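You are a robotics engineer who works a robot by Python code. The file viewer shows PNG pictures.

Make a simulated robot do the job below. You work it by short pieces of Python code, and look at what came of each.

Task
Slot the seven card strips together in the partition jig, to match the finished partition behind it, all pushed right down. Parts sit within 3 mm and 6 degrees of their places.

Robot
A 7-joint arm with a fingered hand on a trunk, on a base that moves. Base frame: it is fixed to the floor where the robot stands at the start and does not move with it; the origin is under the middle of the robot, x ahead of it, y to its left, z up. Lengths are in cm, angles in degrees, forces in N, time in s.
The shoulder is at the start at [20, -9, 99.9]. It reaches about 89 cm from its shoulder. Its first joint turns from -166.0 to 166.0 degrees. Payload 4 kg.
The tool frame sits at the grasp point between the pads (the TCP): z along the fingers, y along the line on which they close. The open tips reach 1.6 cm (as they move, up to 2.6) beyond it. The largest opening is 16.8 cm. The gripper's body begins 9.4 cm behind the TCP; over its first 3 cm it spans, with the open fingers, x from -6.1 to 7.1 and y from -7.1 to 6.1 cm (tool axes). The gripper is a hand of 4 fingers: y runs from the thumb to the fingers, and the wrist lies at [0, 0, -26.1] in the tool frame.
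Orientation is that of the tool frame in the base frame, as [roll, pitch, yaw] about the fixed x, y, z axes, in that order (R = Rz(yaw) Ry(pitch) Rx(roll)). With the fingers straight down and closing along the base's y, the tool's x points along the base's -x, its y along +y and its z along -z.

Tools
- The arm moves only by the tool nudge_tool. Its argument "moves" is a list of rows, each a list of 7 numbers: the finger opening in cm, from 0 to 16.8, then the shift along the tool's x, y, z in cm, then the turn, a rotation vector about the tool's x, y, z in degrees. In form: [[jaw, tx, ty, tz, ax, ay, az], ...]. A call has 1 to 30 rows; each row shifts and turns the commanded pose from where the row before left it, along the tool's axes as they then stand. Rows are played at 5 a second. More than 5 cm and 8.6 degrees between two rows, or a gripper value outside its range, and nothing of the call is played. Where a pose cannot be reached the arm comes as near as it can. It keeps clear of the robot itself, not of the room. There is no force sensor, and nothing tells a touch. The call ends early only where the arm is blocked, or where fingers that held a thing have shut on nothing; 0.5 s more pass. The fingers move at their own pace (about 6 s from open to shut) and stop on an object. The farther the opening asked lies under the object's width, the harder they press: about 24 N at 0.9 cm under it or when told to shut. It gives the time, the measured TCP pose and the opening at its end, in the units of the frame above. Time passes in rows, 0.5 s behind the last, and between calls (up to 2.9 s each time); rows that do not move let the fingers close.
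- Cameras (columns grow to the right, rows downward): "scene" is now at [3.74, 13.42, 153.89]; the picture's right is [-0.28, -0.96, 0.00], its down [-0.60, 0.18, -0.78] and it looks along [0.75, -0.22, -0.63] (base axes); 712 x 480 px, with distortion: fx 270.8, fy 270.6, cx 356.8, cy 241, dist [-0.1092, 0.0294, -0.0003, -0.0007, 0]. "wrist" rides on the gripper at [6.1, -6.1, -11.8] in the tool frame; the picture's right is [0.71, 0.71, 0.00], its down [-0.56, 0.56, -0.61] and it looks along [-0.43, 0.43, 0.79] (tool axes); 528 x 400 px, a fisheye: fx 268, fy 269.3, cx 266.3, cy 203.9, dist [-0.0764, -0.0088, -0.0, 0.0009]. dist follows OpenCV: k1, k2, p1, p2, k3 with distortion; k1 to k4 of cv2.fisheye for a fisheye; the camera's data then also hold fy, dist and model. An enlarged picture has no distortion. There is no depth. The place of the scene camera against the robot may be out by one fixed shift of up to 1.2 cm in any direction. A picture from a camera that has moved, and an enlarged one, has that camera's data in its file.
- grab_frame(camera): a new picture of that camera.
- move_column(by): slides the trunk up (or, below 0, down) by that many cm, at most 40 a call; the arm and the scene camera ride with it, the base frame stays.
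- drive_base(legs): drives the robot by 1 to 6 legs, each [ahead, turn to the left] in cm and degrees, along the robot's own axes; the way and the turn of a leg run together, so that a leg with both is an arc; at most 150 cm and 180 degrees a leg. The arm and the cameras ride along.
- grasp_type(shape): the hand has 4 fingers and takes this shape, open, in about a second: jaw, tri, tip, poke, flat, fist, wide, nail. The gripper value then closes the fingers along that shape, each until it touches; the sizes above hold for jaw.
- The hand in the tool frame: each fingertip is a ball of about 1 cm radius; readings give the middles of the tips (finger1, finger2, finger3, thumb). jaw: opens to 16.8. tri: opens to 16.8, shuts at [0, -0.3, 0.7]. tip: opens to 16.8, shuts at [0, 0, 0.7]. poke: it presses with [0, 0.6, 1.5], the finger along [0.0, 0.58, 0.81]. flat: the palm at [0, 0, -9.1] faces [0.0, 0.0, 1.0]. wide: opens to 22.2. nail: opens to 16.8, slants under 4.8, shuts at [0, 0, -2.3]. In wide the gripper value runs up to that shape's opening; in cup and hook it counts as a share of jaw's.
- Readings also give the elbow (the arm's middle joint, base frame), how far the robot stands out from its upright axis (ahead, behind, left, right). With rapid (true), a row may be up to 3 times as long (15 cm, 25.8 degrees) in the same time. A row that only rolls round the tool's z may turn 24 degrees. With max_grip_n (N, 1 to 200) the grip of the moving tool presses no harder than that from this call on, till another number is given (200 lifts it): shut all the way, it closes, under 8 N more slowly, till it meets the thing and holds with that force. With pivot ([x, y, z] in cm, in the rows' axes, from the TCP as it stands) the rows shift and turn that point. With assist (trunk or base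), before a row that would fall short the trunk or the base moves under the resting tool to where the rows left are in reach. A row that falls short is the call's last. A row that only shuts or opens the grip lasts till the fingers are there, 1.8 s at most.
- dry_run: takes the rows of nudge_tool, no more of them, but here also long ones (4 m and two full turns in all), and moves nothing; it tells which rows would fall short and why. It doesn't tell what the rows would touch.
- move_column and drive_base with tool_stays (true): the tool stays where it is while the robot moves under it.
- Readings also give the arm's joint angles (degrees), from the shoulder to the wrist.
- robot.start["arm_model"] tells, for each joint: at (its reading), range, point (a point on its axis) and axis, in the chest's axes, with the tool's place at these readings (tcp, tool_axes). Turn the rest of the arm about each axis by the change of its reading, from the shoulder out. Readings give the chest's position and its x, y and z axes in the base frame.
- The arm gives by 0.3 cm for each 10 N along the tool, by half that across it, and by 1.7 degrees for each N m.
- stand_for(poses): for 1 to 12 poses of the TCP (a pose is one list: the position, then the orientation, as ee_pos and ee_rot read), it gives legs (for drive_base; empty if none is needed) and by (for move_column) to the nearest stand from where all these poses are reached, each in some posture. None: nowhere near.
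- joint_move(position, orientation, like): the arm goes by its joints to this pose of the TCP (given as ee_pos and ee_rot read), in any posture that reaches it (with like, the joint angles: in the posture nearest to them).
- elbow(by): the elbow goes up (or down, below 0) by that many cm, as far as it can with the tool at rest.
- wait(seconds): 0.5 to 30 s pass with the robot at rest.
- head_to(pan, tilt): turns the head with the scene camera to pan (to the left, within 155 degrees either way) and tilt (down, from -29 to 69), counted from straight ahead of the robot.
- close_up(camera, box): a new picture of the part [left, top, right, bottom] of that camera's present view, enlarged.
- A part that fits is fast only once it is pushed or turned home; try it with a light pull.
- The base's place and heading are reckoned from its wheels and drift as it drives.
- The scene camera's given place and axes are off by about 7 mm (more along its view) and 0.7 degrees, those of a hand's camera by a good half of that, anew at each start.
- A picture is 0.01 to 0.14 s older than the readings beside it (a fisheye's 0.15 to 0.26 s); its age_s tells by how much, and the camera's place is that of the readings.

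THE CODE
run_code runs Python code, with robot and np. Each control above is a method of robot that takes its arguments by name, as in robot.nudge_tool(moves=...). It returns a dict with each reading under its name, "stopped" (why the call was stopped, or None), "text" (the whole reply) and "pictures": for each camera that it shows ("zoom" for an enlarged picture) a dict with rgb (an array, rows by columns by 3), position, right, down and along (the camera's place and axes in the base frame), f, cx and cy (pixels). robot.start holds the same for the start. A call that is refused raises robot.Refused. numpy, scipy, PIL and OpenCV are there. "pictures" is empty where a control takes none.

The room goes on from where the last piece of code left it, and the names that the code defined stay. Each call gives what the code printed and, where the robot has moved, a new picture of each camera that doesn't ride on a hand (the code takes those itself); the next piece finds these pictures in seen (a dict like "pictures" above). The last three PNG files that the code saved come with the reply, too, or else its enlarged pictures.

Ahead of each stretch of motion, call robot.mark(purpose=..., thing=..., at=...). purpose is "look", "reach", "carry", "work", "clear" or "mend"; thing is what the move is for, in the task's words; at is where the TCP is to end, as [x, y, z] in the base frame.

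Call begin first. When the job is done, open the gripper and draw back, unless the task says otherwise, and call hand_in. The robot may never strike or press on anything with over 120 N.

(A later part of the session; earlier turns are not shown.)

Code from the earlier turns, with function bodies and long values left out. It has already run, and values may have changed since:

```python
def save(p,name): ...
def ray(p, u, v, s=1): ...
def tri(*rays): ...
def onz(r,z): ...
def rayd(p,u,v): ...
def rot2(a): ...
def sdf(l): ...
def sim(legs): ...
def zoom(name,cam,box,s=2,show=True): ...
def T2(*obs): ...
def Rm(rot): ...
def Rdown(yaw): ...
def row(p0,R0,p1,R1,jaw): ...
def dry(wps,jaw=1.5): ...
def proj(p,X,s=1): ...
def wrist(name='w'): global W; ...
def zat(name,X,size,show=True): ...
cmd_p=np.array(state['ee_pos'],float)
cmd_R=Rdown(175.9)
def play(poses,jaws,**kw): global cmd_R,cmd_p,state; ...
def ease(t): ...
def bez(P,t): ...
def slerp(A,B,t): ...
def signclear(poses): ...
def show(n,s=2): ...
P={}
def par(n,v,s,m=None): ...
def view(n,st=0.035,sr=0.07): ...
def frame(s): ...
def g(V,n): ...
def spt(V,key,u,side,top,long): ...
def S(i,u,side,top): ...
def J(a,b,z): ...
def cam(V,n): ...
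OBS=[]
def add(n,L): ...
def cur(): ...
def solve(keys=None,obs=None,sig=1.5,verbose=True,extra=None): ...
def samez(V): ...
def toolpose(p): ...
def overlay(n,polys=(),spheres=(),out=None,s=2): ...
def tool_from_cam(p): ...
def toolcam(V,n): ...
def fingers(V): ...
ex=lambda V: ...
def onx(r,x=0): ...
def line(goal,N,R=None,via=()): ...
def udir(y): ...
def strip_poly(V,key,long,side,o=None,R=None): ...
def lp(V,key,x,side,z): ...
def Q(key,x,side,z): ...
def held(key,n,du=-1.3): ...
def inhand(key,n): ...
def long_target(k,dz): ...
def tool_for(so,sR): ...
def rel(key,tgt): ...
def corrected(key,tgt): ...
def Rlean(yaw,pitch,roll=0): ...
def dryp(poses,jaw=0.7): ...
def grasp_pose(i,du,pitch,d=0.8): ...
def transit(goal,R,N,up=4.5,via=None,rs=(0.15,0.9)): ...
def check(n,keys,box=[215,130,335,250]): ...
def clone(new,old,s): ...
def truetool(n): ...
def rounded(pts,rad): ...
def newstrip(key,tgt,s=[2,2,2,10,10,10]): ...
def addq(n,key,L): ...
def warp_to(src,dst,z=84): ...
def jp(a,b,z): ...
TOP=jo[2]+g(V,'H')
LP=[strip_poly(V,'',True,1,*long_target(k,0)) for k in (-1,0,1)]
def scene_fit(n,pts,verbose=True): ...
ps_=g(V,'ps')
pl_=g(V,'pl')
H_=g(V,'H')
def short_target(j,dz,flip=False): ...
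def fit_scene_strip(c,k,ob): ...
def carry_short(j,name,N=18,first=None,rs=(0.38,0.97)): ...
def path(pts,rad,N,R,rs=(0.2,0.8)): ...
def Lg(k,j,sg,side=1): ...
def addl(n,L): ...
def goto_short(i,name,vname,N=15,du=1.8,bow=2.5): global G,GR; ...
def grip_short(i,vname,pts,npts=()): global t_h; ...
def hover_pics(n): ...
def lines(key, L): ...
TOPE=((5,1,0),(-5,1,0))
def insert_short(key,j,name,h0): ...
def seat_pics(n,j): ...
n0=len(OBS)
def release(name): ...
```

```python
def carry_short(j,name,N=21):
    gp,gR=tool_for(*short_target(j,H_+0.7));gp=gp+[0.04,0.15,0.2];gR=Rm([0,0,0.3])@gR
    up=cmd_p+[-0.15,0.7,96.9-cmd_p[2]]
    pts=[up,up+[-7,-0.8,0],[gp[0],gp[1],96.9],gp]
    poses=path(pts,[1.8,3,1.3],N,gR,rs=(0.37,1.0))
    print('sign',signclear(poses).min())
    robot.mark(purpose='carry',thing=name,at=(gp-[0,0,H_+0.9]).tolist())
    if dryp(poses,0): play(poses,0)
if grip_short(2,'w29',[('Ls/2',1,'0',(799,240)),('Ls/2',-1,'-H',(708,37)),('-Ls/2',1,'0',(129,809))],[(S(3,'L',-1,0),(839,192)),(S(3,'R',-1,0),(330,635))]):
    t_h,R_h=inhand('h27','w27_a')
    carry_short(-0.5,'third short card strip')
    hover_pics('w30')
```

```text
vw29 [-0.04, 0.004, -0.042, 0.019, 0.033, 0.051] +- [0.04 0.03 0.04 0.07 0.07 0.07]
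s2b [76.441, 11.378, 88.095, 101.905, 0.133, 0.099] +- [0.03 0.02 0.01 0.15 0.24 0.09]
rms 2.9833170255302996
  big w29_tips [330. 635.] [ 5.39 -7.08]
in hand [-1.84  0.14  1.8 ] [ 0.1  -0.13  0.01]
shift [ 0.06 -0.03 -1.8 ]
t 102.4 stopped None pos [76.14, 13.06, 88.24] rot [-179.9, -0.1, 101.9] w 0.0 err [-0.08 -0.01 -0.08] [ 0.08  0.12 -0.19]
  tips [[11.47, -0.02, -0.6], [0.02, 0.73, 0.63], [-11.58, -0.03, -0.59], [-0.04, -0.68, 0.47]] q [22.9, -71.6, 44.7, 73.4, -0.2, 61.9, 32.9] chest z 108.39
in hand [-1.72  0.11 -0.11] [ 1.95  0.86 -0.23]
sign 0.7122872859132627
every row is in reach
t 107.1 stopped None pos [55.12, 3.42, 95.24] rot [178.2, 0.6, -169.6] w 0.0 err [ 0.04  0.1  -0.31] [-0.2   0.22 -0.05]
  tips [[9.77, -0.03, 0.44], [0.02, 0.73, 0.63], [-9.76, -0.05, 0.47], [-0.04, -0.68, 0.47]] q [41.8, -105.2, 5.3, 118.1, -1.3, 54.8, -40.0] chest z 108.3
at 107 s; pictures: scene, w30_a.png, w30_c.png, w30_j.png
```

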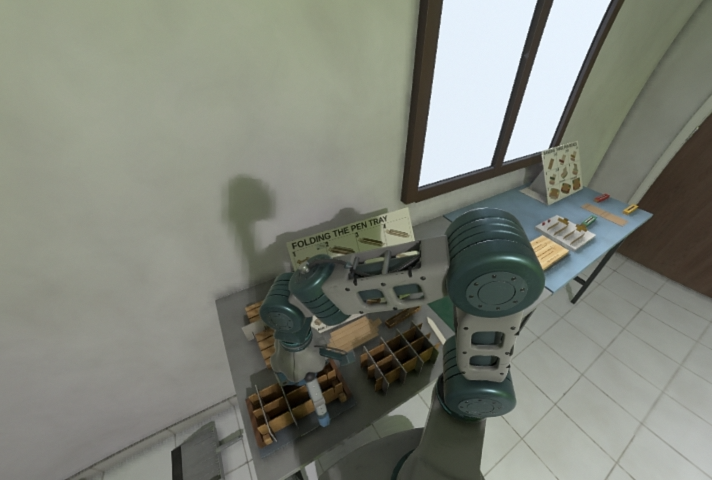

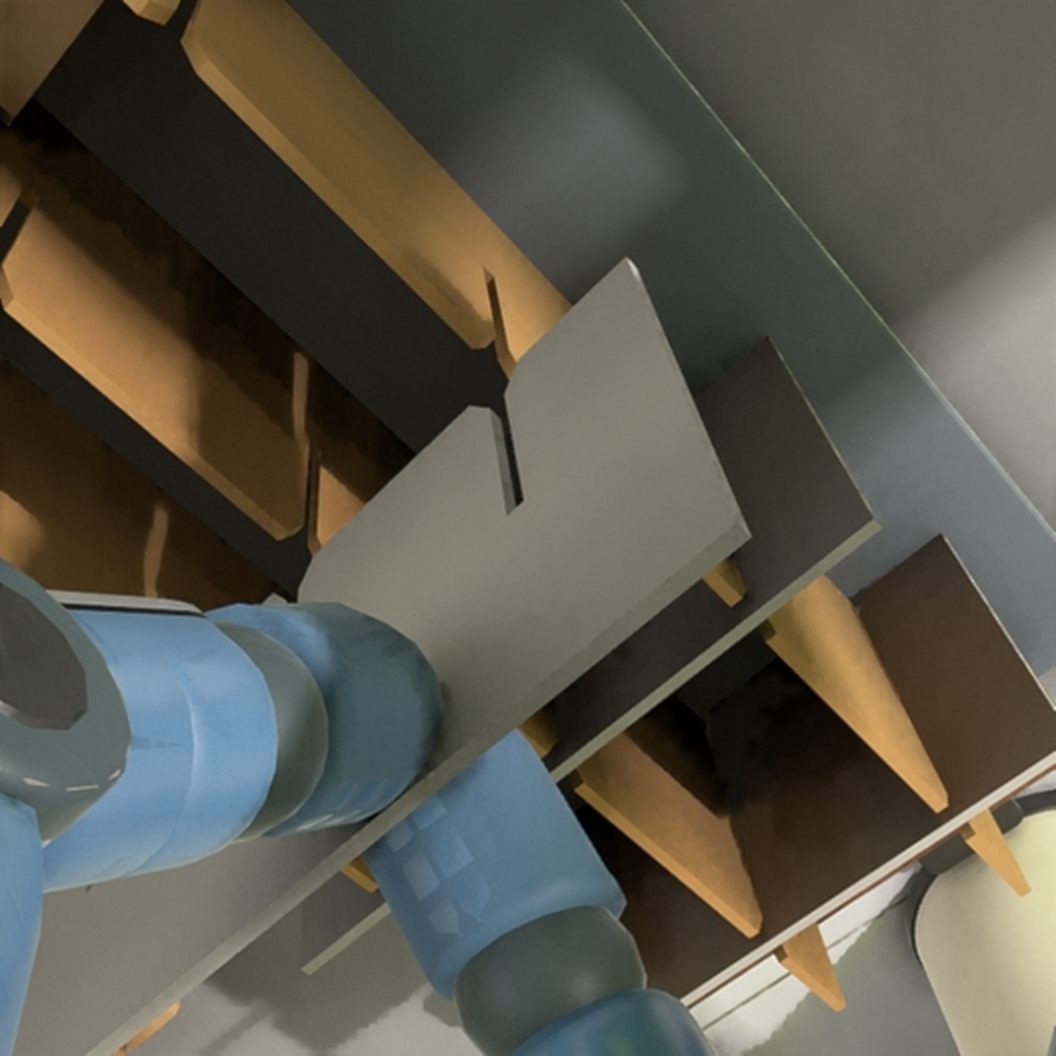

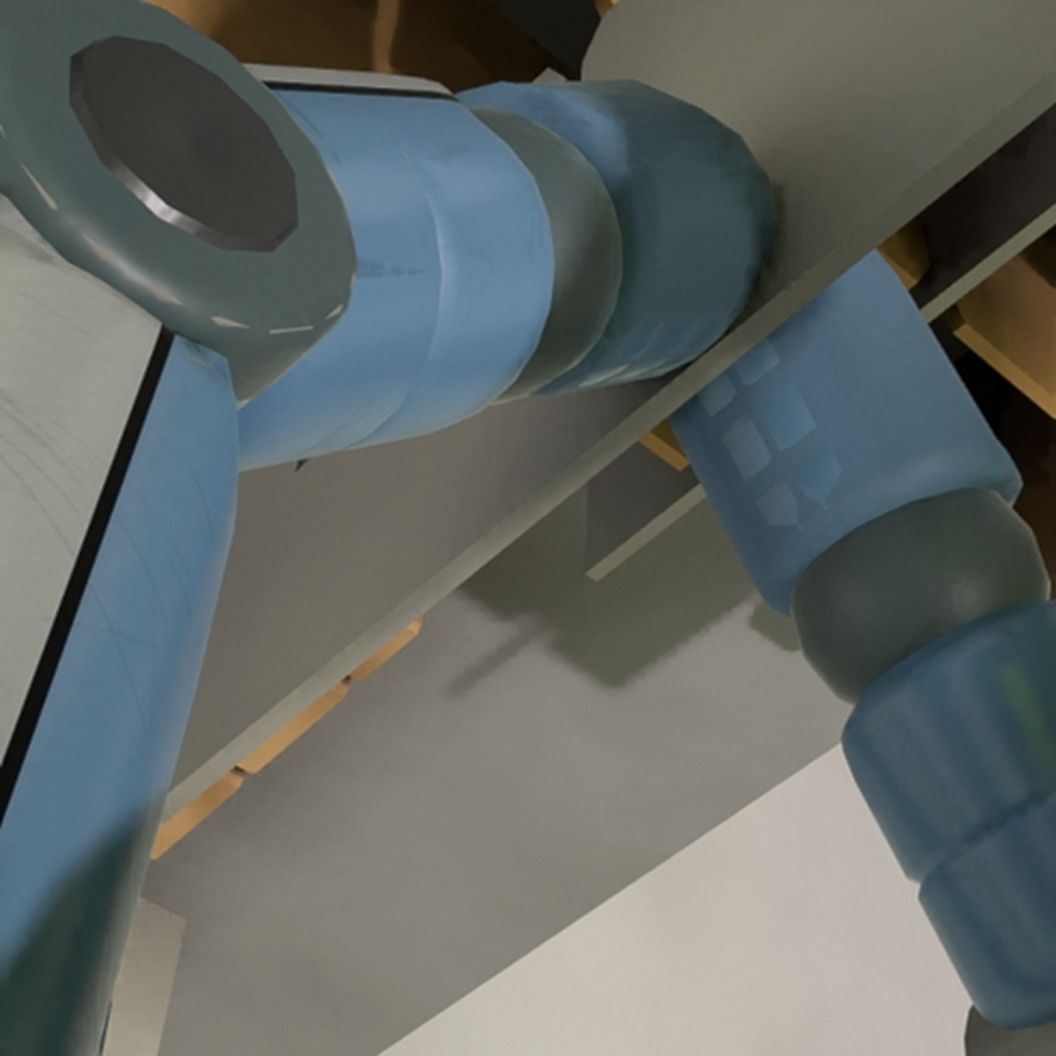

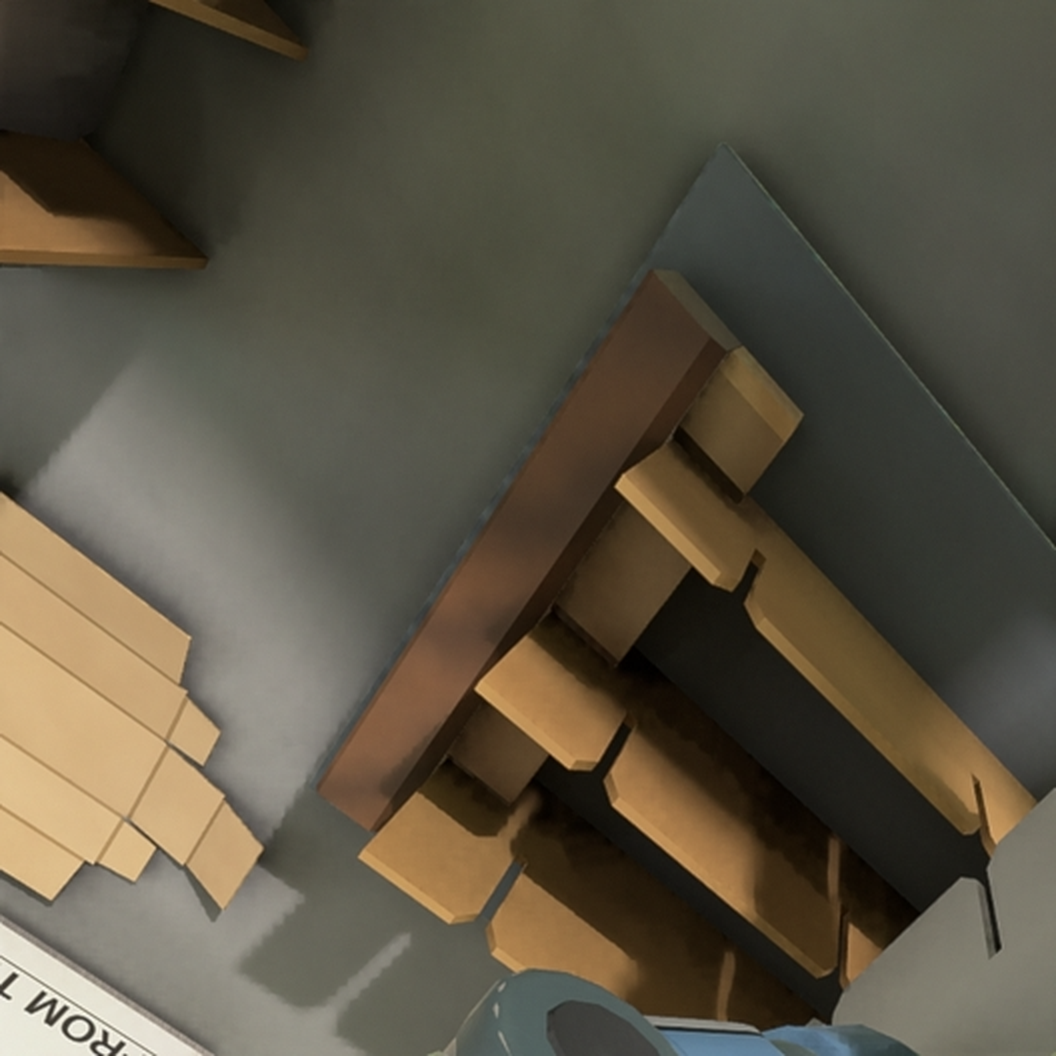

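```python
n0=len(OBS)
newstrip('h30',short_target(-0.5,H_+0.8));newstrip('g2',short_target(.5,0),[0.3,0.1,0.5,0.5,1,3])
addq('w30_a','h30',[('Ls/2',-1,'-H',(627,256)),('Ls/2',1,'0',(751,537)),('Ls/2',-1,'0',(736,521)),('ps+mo',-1,'-H',(518,362)),('ps-mo',-1,'-H',(468,406)),('ps+w',-1,'-H+sd',(524,501)),('ps-w',-1,'-H+sd',(507,516)),('mo',-1,'-H',(314,555)),('-mo',-1,'-H',(272,594)),('ps+w',-1,'-H+cv',(504,395))])
addq('w30_a','g2',[('Ls/2',-1,'-H',(767,336)),('Ls/2',-1,'0',(873,518)),('Ls/2',1,'0',(881,527)),('-Ls/2',-1,'0',(302,969)),('-Ls/2',1,'0',(310,975))])
addl('w30_a',[(-1,-1.5,1,(195,73)),(-1,-.5,-1,(473,348)),(0,-1.5,1,(3,308)),(0,-.5,-1,(278,540)),(-1,None,1,(1023,897)),(0,None,1,(840,1012)),(-1,1.5,-1,(937,813)),(0,1.5,-1,(750,938)),(-1,.5,-1,(732,607))])
addl('w30_j',[(-1,None,-1,(615,486)),(0,None,-1,(474,689)),(1,None,-1,(358,856)),(-1,-1.5,-1,(716,586)),(0,-1.5,-1,(566,769)),(0,-1.5,1,(611,806)),(1,-1.5,-1,(448,923))])
add('w30_j',[(J('-ha','-bi','0'),(804,415))])
solve(keys=['vw30','h30','g2','qn','qm','qf'],obs=OBS[n0:],extra=lines('h30',[('w30_c',*TOPE,(161,822)),('w30_c',*TOPE,(667,417)),('w30_c',*TOPE,(1055,99))]))
print('axes: near, right, up');rel('h30',short_target(-.5,0));rel('g2',short_target(.5,0));inhand('h30','w30_a');print(truetool('w30_a')[0],cmd_p)
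d=cur()['h30'][:3]-short_target(-.5,0)[0]
if np.linalg.norm(d[:2])<0.5 and 7.1<d[2]<8.2:
    insert_short('h30',-0.5,'third short card strip',max(7.3,d[2]-0.1));seat_pics('w31',-0.5)
```

```text
vw30 [0.196, -0.073, -0.108, -0.034, 0.001, -0.535] +- [0.04 0.03 0.03 0.06 0.07 0.05]
h30 [56.814, 3.547, 95.439, 190.207, -0.043, -0.072] +- [0.03 0.05 0.07 0.11 0.17 0.13]
g2 [55.767, 8.958, 87.819, 190.503, 0.384, 0.1] +- [0.03 0.03 0.05 0.18 0.28 0.23]
qn [0.009, -0.005] +- [0.03 0.02]
qm [0.02, -0.02] +- [0.03 0.02]
qf [0.024, -0.024] +- [0.04 0.02]
rms 0.9837409055913153
axes: near, right, up
top mid (left,near,up) [-0.1   0.05  7.6 ] rot [-0.04 -0.07 -0.18]
  bottom end 3.8 [-0.09  0.03  7.61]
  bottom end -3.8 [-0.09  0.05  7.6 ]
top mid (left,near,up) [-0.05  0.01 -0.02] rot [0.38 0.1  0.11]
  bottom end 3.8 [-0.06  0.06 -0.02]
  bottom end -3.8 [-0.06  0.05 -0.01]
in hand [-1.77  0.03 -0.19] [ 1.76  0.69 -0.28]
[55.07  3.22 95.23] [55.08  3.32 95.55]
[54.99  3.34 87.94] [55.08  3.32 95.55]
every row is in reach
t 110.6 stopped None pos [54.84, 3.21, 87.68] rot [178.2, 1.2, -169.2] w 0.0 err [-0.15 -0.13 -0.01] [-0.06 -0.29  0.17]
  tips [[9.77, -0.03, 0.44], [0.02, 0.73, 0.63], [-9.76, -0.05, 0.47], [-0.04, -0.68, 0.47]] q [45.7, -109.2, 16.0, 121.5, -0.5, 40.2, -41.1] chest z 108.27
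at 111 s; pictures: scene, w31_a.png
```

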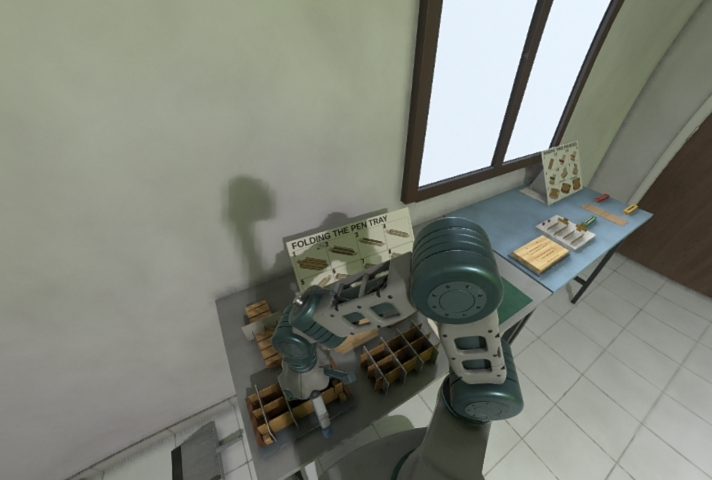

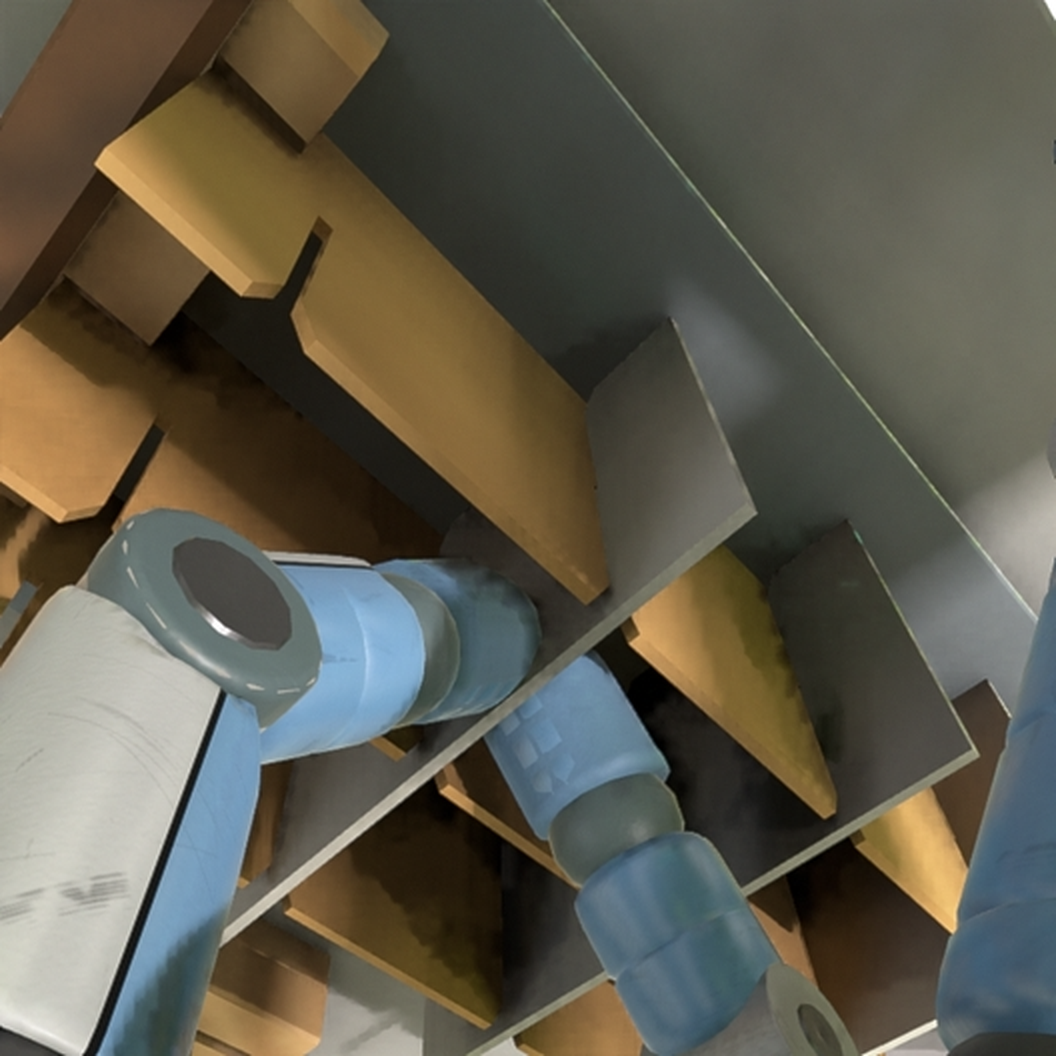

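```python
release('third short card strip')
goto_short(3,'fourth short card strip','w32',N=18,bow=3.0)
zoom('s32_jig','scene',[240,355,365,440]);
```

```text
t 111.9 stopped None pos [54.98, 3.53, 87.5] rot [178.2, 1.2, -169.2] w 0.64 err [-0.01  0.19 -0.19] [-0.06 -0.29  0.17]
  tips [[11.7, -0.01, -0.71], [0.0, 1.24, 0.58], [-11.61, 0.03, -0.59], [0.03, -1.21, 0.68]] q [45.7, -109.2, 16.3, 121.7, -0.5, 39.8, -41.1] chest z 108.25
[8.74 9.01 9.31 9.39 7.95 6.13 4.47 4.29 4.19 4.19 4.3  4.47 4.18 3.19 2.08 1.31 0.99 0.92]
every row is in reach
t 115.8 stopped None pos [79.31, 13.83, 90.03] rot [180.0, -0.2, 102.2] w 0.77 err [ 0.05  0.05 -0.09] [ 0.2   0.04 -0.06]
  tips [[12.46, -0.06, -1.27], [-0.05, 1.27, 0.62], [-12.35, -0.02, -1.28], [0.05, -1.23, 0.72]] q [16.3, -62.1, 45.6, 67.7, -0.3, 66.5, 29.7] chest z 108.32
cam tool [79.34 13.94 90.03] cmd [79.26 13.78 90.12]
at 116 s; pictures: scene, w32_tips.png, s32_jig.png
```

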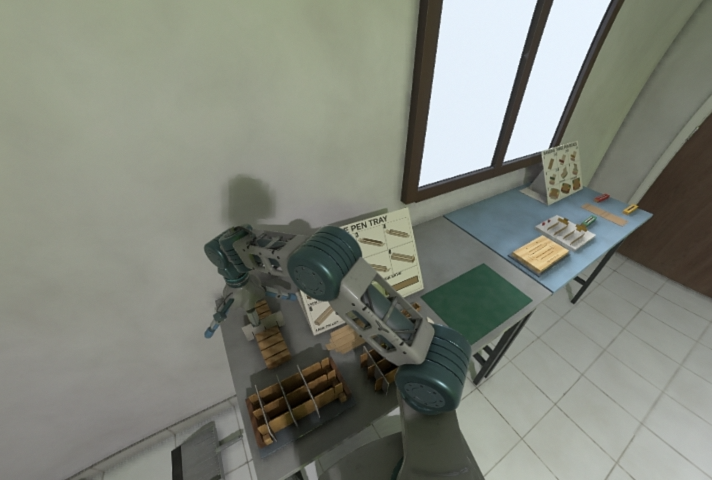

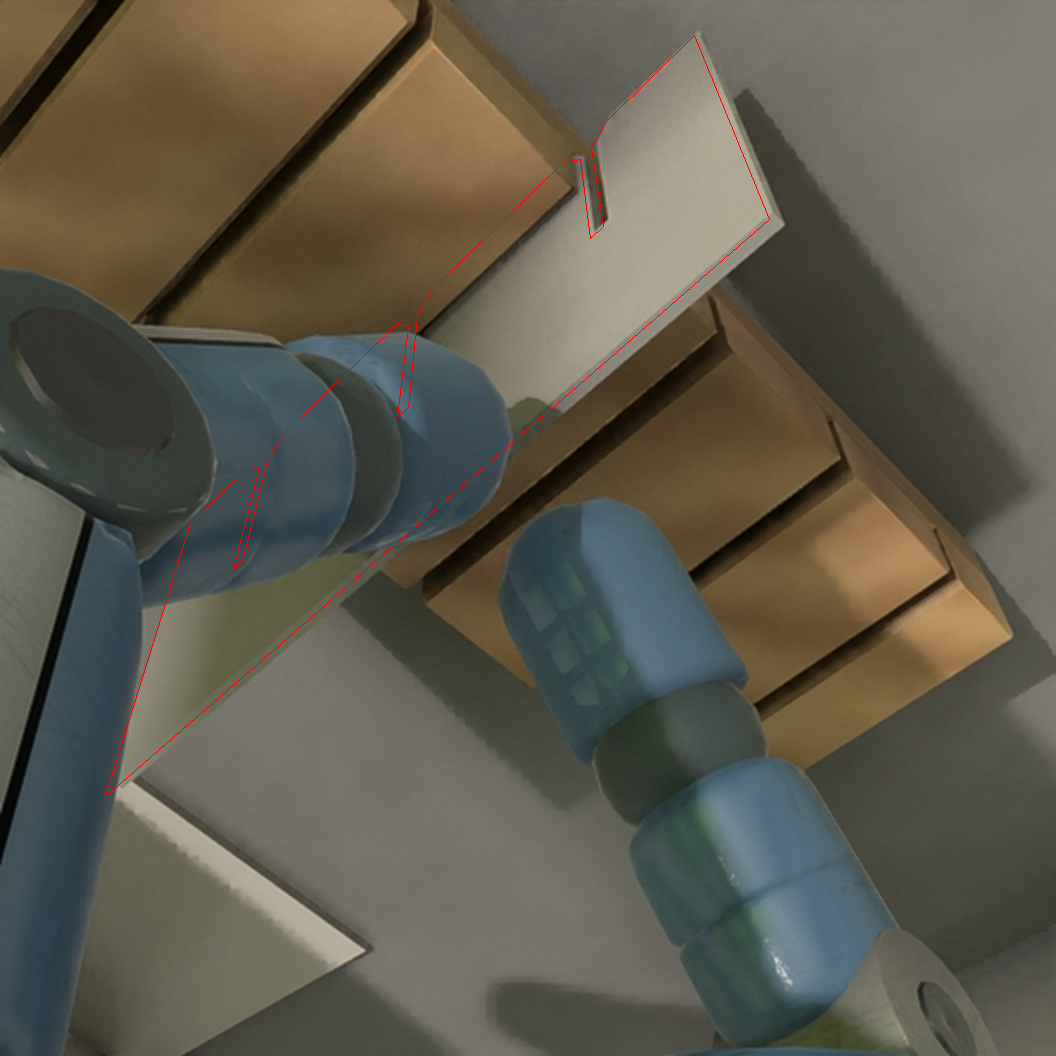

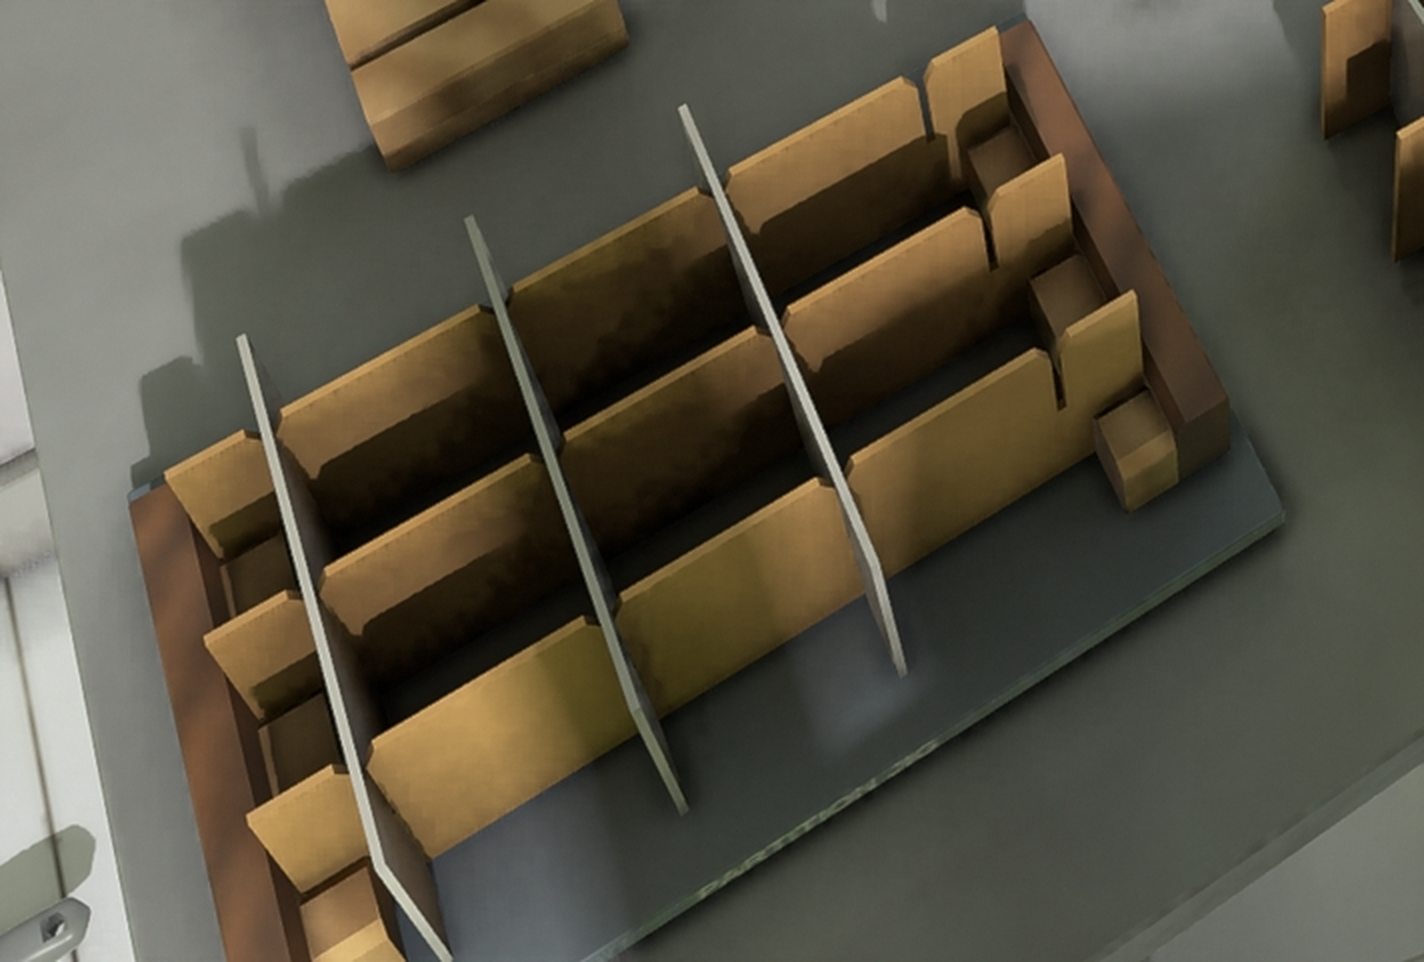

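```python
t_h,R_h=inhand('h30','w30_a')
gp,gR=tool_for(*short_target(-1.5,0))
ok=dryp([(cmd_p+[0,0,7],cmd_R),(gp+[0,0,8],gR),(gp+[0,0,-0.3],gR)])
if ok and grip_short(3,'w32',[('Ls/2',1,'0',(785,224)),('Ls/2',-1,'-H',(699,30)),('-Ls/2',1,'0',(121,793)),('ps+w',-1,'-H+sd',(608,218))]):
    t_h,R_h=inhand('h30','w30_a')
    carry_short(-1.5,'fourth short card strip',N=22)
    hover_pics('w33')
```

```text
in hand [-1.77  0.03 -0.19] [ 1.76  0.69 -0.28]
every row is in reach
vw32 [-0.164, -0.108, 0.092, -0.036, -0.009, -0.003] +- [0.04 0.03 0.04 0.07 0.07 0.07]
s3b [79.544, 12.006, 88.095, 102.209, -0.172, -0.032] +- [0.03 0.02 0.01 0.16 0.25 0.09]
rms 0.8015586184277658
in hand [-1.86 -0.03  2.02] [-0.13 -0.11  0.18]
shift [-0.1  -0.08 -2.02]
t 118.4 stopped None pos [79.17, 13.68, 87.94] rot [179.9, -0.3, 102.4] w 0.01 err [ 0.01 -0.02 -0.16] [ 0.31 -0.03  0.14]
  tips [[11.23, -0.02, -0.24], [0.04, 0.73, 0.6], [-11.26, 0.01, -0.24], [-0.03, -0.72, 0.51]] q [17.0, -62.9, 47.2, 69.3, -0.3, 63.4, 29.7] chest z 108.32
in hand [-1.77  0.03 -0.19] [ 1.76  0.69 -0.28]
sign 0.8664152756665333
every row is in reach
t 123.3 stopped None pos [55.84, -1.95, 95.26] rot [178.4, 0.4, -169.5] w 0.01 err [-0.15  0.05 -0.21] [-0.21  0.25  0.1 ]
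  tips [[9.72, 0.05, 0.55], [0.04, 0.73, 0.6], [-9.87, 0.02, 0.51], [-0.03, -0.72, 0.51]] q [45.4, -101.3, -0.4, 124.9, -1.5, 54.0, -47.4] chest z 108.3
at 123 s; pictures: scene, w33_a.png, w33_c.png, w33_j.png
```

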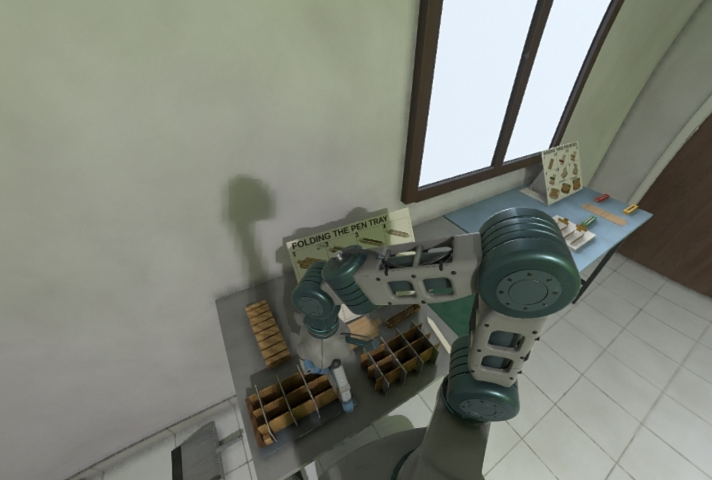

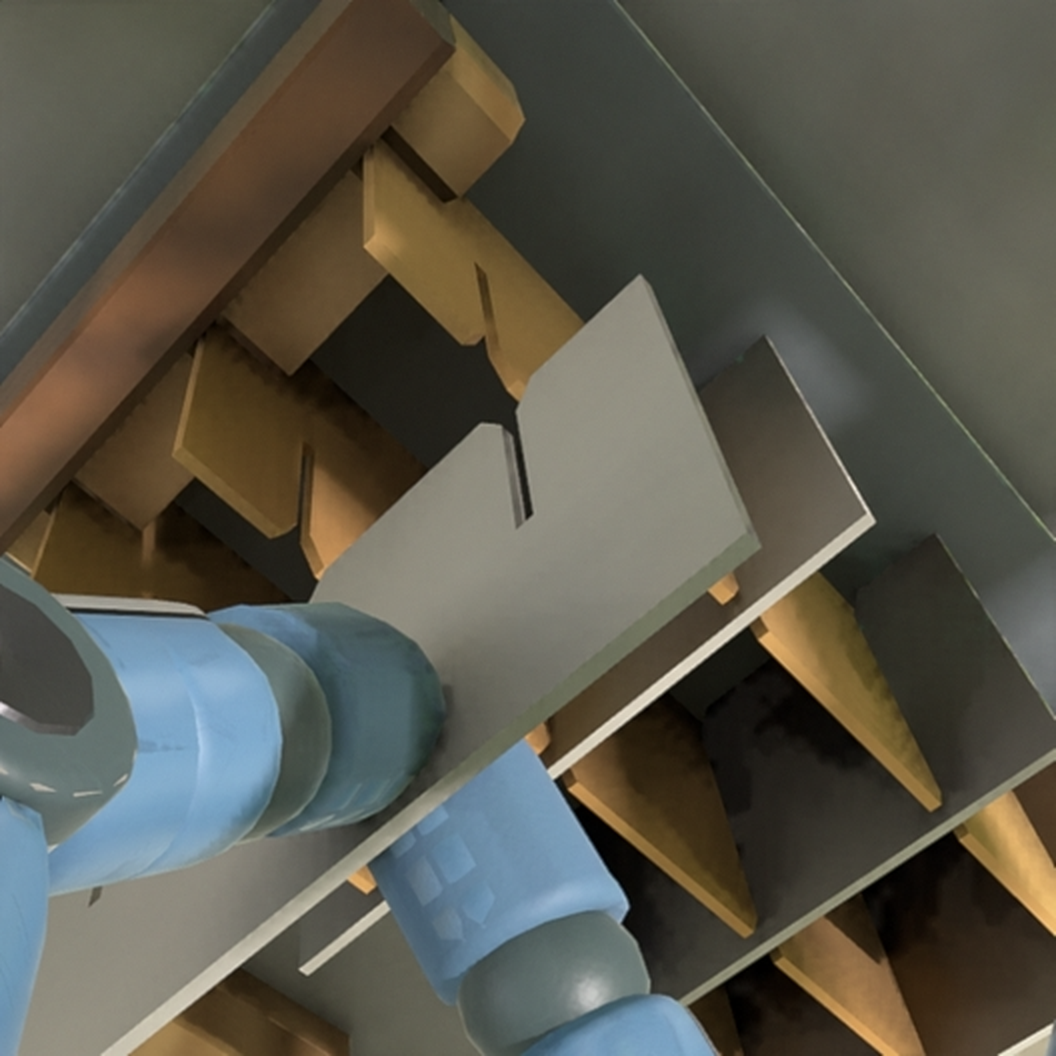

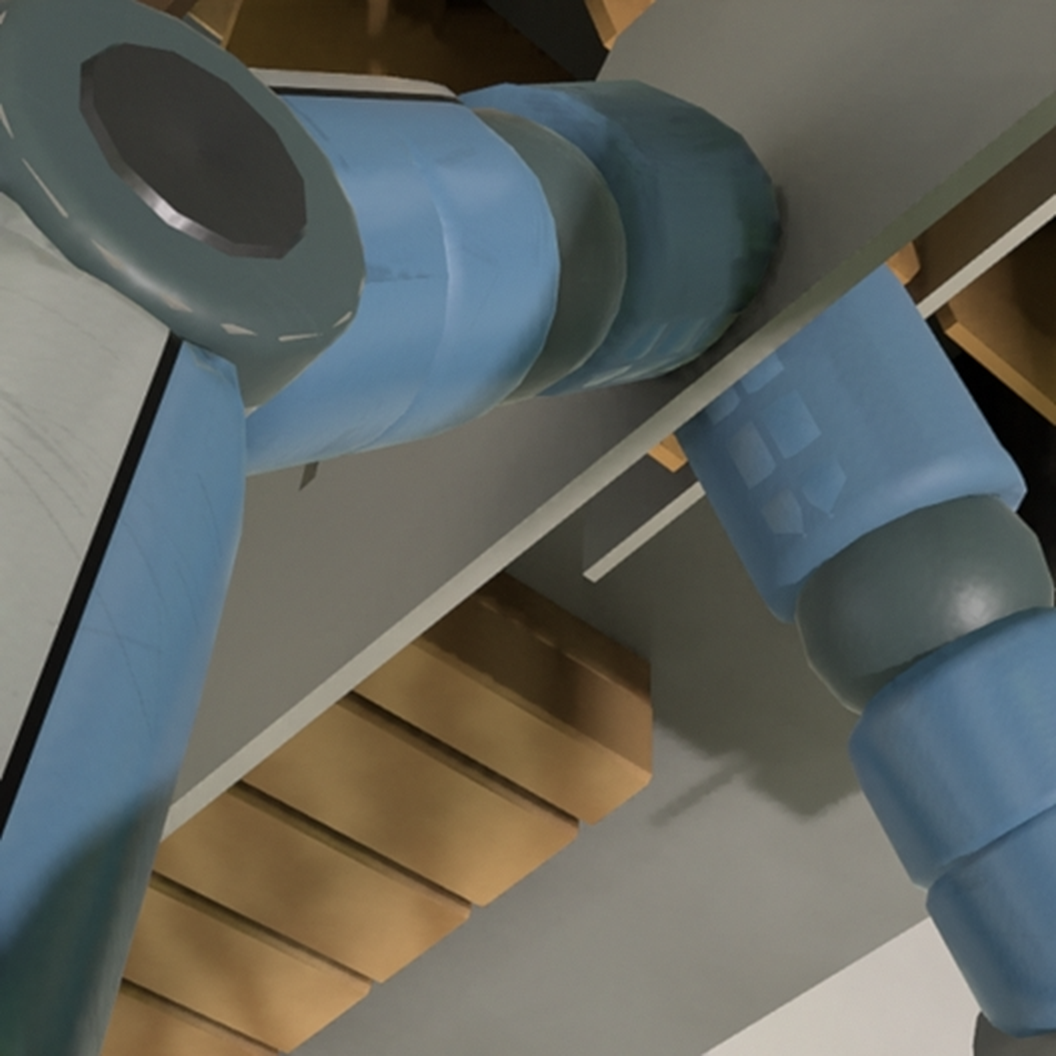

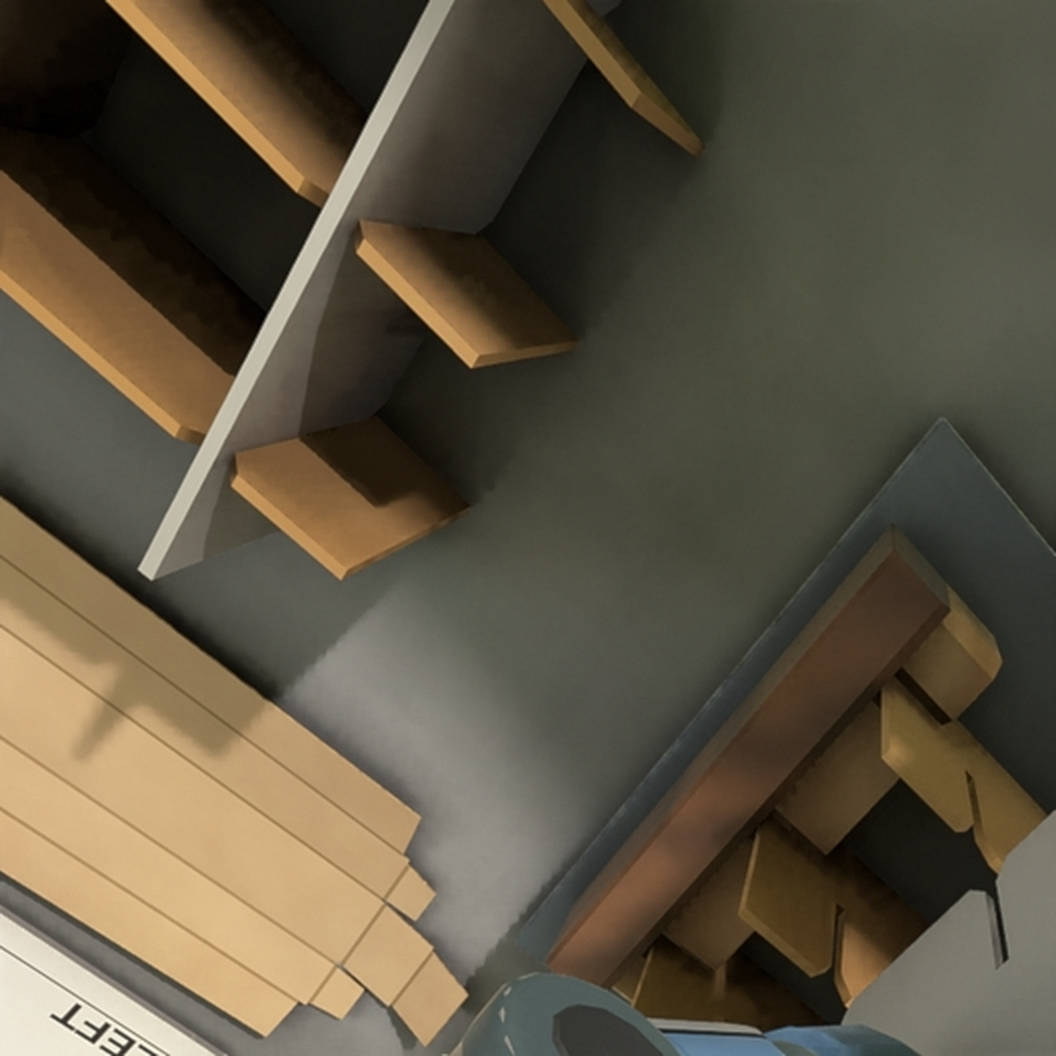

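```python
n0=len(OBS)
newstrip('h33',short_target(-1.5,H_+0.8));newstrip('g3',short_target(-.5,0),[0.3,0.1,0.5,0.5,1,3]);P['vw33'][2][5]=0.4
addq('w33_a','h33',[('Ls/2',-1,'-H',(640,274)),('Ls/2',1,'0',(762,547)),('Ls/2',-1,'0',(748,531)),('ps+mo',-1,'-H',(530,379)),('ps-mo',-1,'-H',(480,424)),('ps+w',-1,'-H+sd',(534,514)),('ps-w',-1,'-H+sd',(517,530)),('mo',-1,'-H',(326,570)),('ps+w',-1,'-H+cv',(516,412))])
addq('w33_c','h33',[('-ps-w',-1,'-H+sd',(299,491))])
addq('w33_a','g3',[('Ls/2',-1,'-H',(764,334)),('Ls/2',-1,'0',(867,513)),('Ls/2',1,'0',(876,522)),('-Ls/2',-1,'0',(299,970)),('-Ls/2',1,'0',(307,976))])
addl('w33_a',[(-1,None,-1,(363,248)),(-1,-1.5,-1,(464,345)),(0,None,-1,(171,456)),(0,-1.5,-1,(271,539)),(-1,.5,-1,(931,812)),(0,.5,-1,(745,938)),(-1,-.5,-1,(724,605)),(0,-.5,1,(569,791)),(0,.5,1,(777,964))])
add('w33_j',[(J('-ha','-bo','0'),(893,524))])
solve(keys=['vw33','h33','g3','qn','qm'],obs=OBS[n0:],extra=lines('h33',[('w33_c',*TOPE,(160,843)),('w33_c',*TOPE,(677,431)),('w33_c',*TOPE,(1055,122))]))
print('axes: near, right, up');rel('h33',short_target(-1.5,0));rel('g3',short_target(-.5,0));inhand('h33','w33_a');print(truetool('w33_a')[0],cmd_p)
d=cur()['h33'][:3]-short_target(-1.5,0)[0]
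if np.linalg.norm(d[:2])<0.5 and 7.1<d[2]<8.3:
    insert_short('h33',-1.5,'fourth short card strip',max(7.3,d[2]-0.15));seat_pics('w34',-1.5)
```

```text
vw33 [0.077, 0.04, -0.161, -0.058, 0.004, -0.761] +- [0.04 0.03 0.04 0.07 0.07 0.09]
h33 [57.677, -1.694, 95.627, 189.936, -1.221, 0.231] +- [0.03 0.03 0.05 0.13 0.14 0.12]
g3 [56.698, 3.55, 87.876, 190.81, 0.079, 0.117] +- [0.03 0.03 0.05 0.19 0.28 0.23]
qn [0.005, -0.014] +- [0.03 0.02]
qm [0.01, 0.011] +- [0.03 0.02]
rms 0.7134836439078686
axes: near, right, up
top mid (left,near,up) [-0.01 -0.12  7.79] rot [-1.22  0.24 -0.45]
  bottom end 3.8 [-0.04 -0.3   7.78]
  bottom end -3.8 [-0.04 -0.24  7.81]
top mid (left,near,up) [0.01 0.02 0.04] rot [0.08 0.12 0.42]
  bottom end 3.8 [-0.    0.06  0.03]
  bottom end -3.8 [-0.    0.    0.05]
in hand [-1.74  0.08 -0.36] [ 0.41  0.31 -0.1 ]
[55.98 -2.06 95.25] [55.99 -2.   95.47]
[56.03 -2.13 87.68] [55.99 -2.   95.47]
every row is in reach
t 126.6 stopped None pos [55.96, -2.09, 87.54] rot [179.4, 0.5, -169.0] w 0.05 err [-0.07  0.04  0.11] [ 0.07 -0.04  0.14]
  tips [[9.72, 0.05, 0.55], [0.0, 0.67, 0.42], [-9.78, 0.02, 0.53], [-0.03, -0.72, 0.51]] q [48.9, -105.1, 12.4, 127.6, -0.2, 39.3, -48.7] chest z 108.32
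at 127 s; pictures: scene, w34_a.png
```

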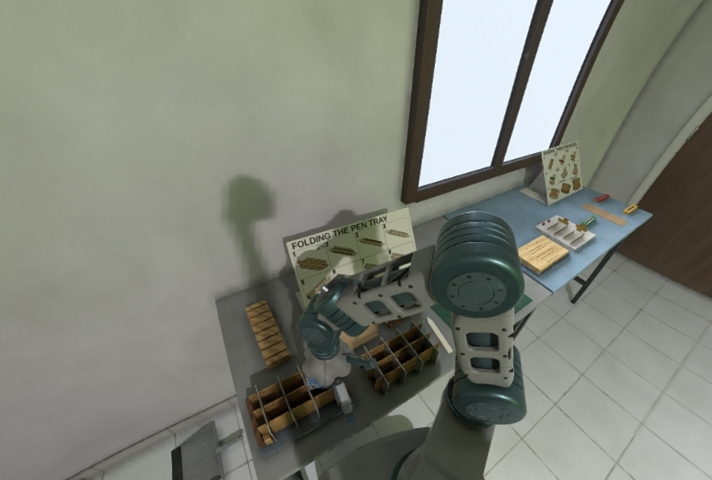

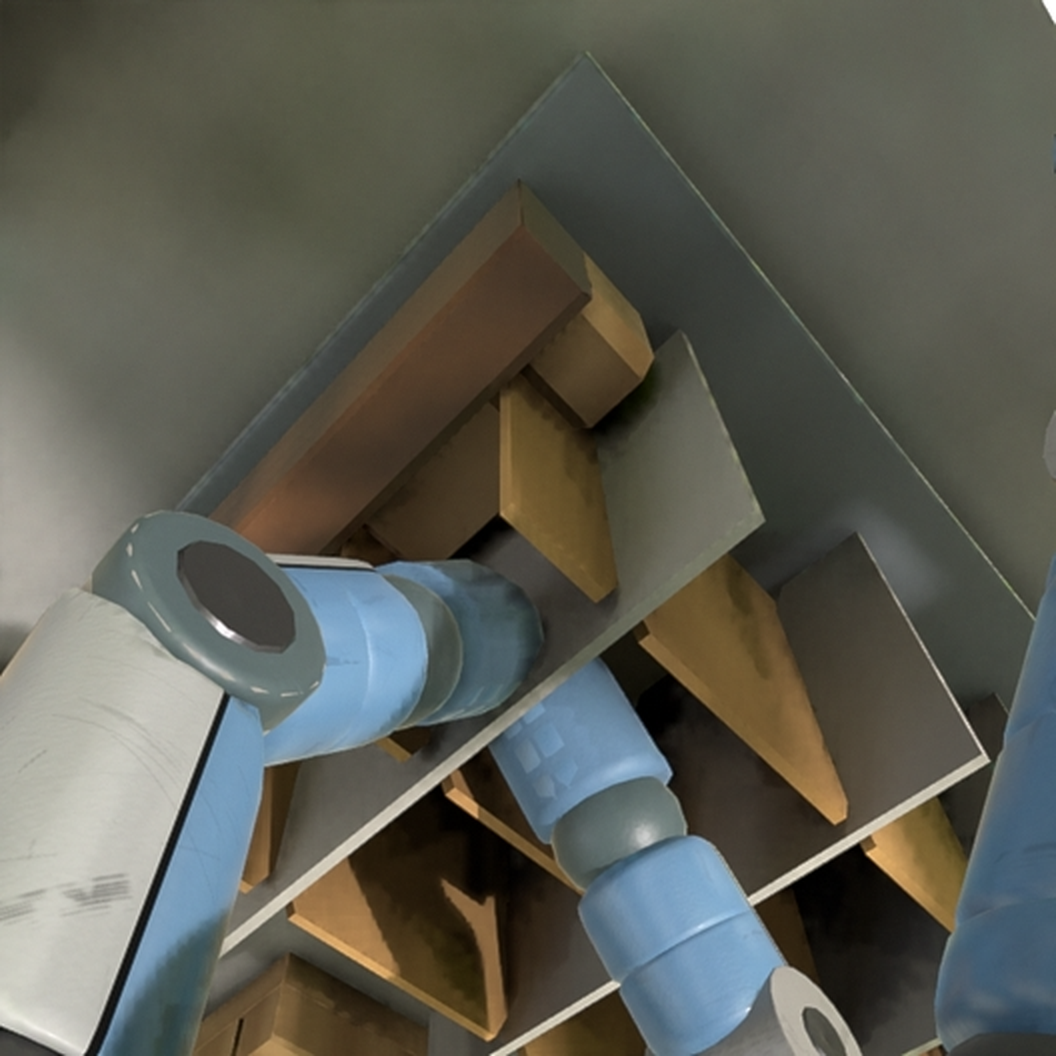

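```python
n0=len(OBS)
newstrip('g4',short_target(-1.5,0),[0.3,0.05,0.5,0.5,0.5,3])
addq('w34_a','g4',[('Ls/2',-1,'-H',(681,330)),('Ls/2',1,'0',(765,521))])
addq('w34_a','g3',[('Ls/2',-1,'-H',(857,531)),('Ls/2',1,'0',(990,761))])
addl('w34_a',[(-1,None,-1,(500,516)),(-1,-1.5,-1,(597,603)),(-1,-1.5,1,(640,642)),(-1,-.5,-1,(836,826)),(0,-1.5,-1,(404,762)),(0,-1.5,1,(446,794)),(1,-1.5,1,(290,920)),(1,-1.5,-1,(247,894)),(1,-.5,-1,(488,1040))])
add('w34_a',[(J('-ha','-bo','0'),(519,180))])
solve(keys=['vw34','g4'],obs=OBS[n0:],extra=lines('g4',[('w34_a',*TOPE,(221,954)),('w34_a',*TOPE,(489,746))]))
rel('g4',short_target(-1.5,0));inhand('g4','w34_a');print(truetool('w34_a')[0],cmd_p)
```

```text
vw34 [0.159, -0.179, 0.051, -0.051, 0.004, -0.438] +- [0.02 0.02 0.02 0.07 0.06 0.1 ]
g4 [57.718, -1.808, 87.955, 190.565, -0.079, 0.027] +- [0.02 0.05 0.09 0.22 0.27 0.25]
rms 1.3313605976984406
top mid (left,near,up) [-0.03  0.    0.12] rot [-0.08  0.03  0.17]
  bottom end 3.8 [-0.03  0.    0.12]
  bottom end -3.8 [-0.03 -0.02  0.12]
in hand [-1.76  0.12 -0.28] [0.43 0.53 0.04]
[56.01 -2.25 87.66] [56.03 -2.13 87.43]
at 127 s; pictures: none, as the robot has not moved
```

```python
wrist(None);zat('w34_x',jp(-ps_,-1.5*pl_,TOP-1),90,show=False)
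V=cur();overlay('w34_x',[strip_poly(V,'',False,1,*short_target(-1.5,0)),strip_poly(V,'',False,-1,*short_target(-1.5,0)),LP[0]])
zat('w34_y',jp(ps_/2,-1.5*pl_,TOP),90,show=False)
overlay('w34_y',[strip_poly(V,'',False,1,*short_target(-1.5,0)),strip_poly(V,'',False,-1,*short_target(-1.5,0)),LP[1],LP[2]])
```

```text
at 127 s; pictures: w34_x.png, w34_y.png
```

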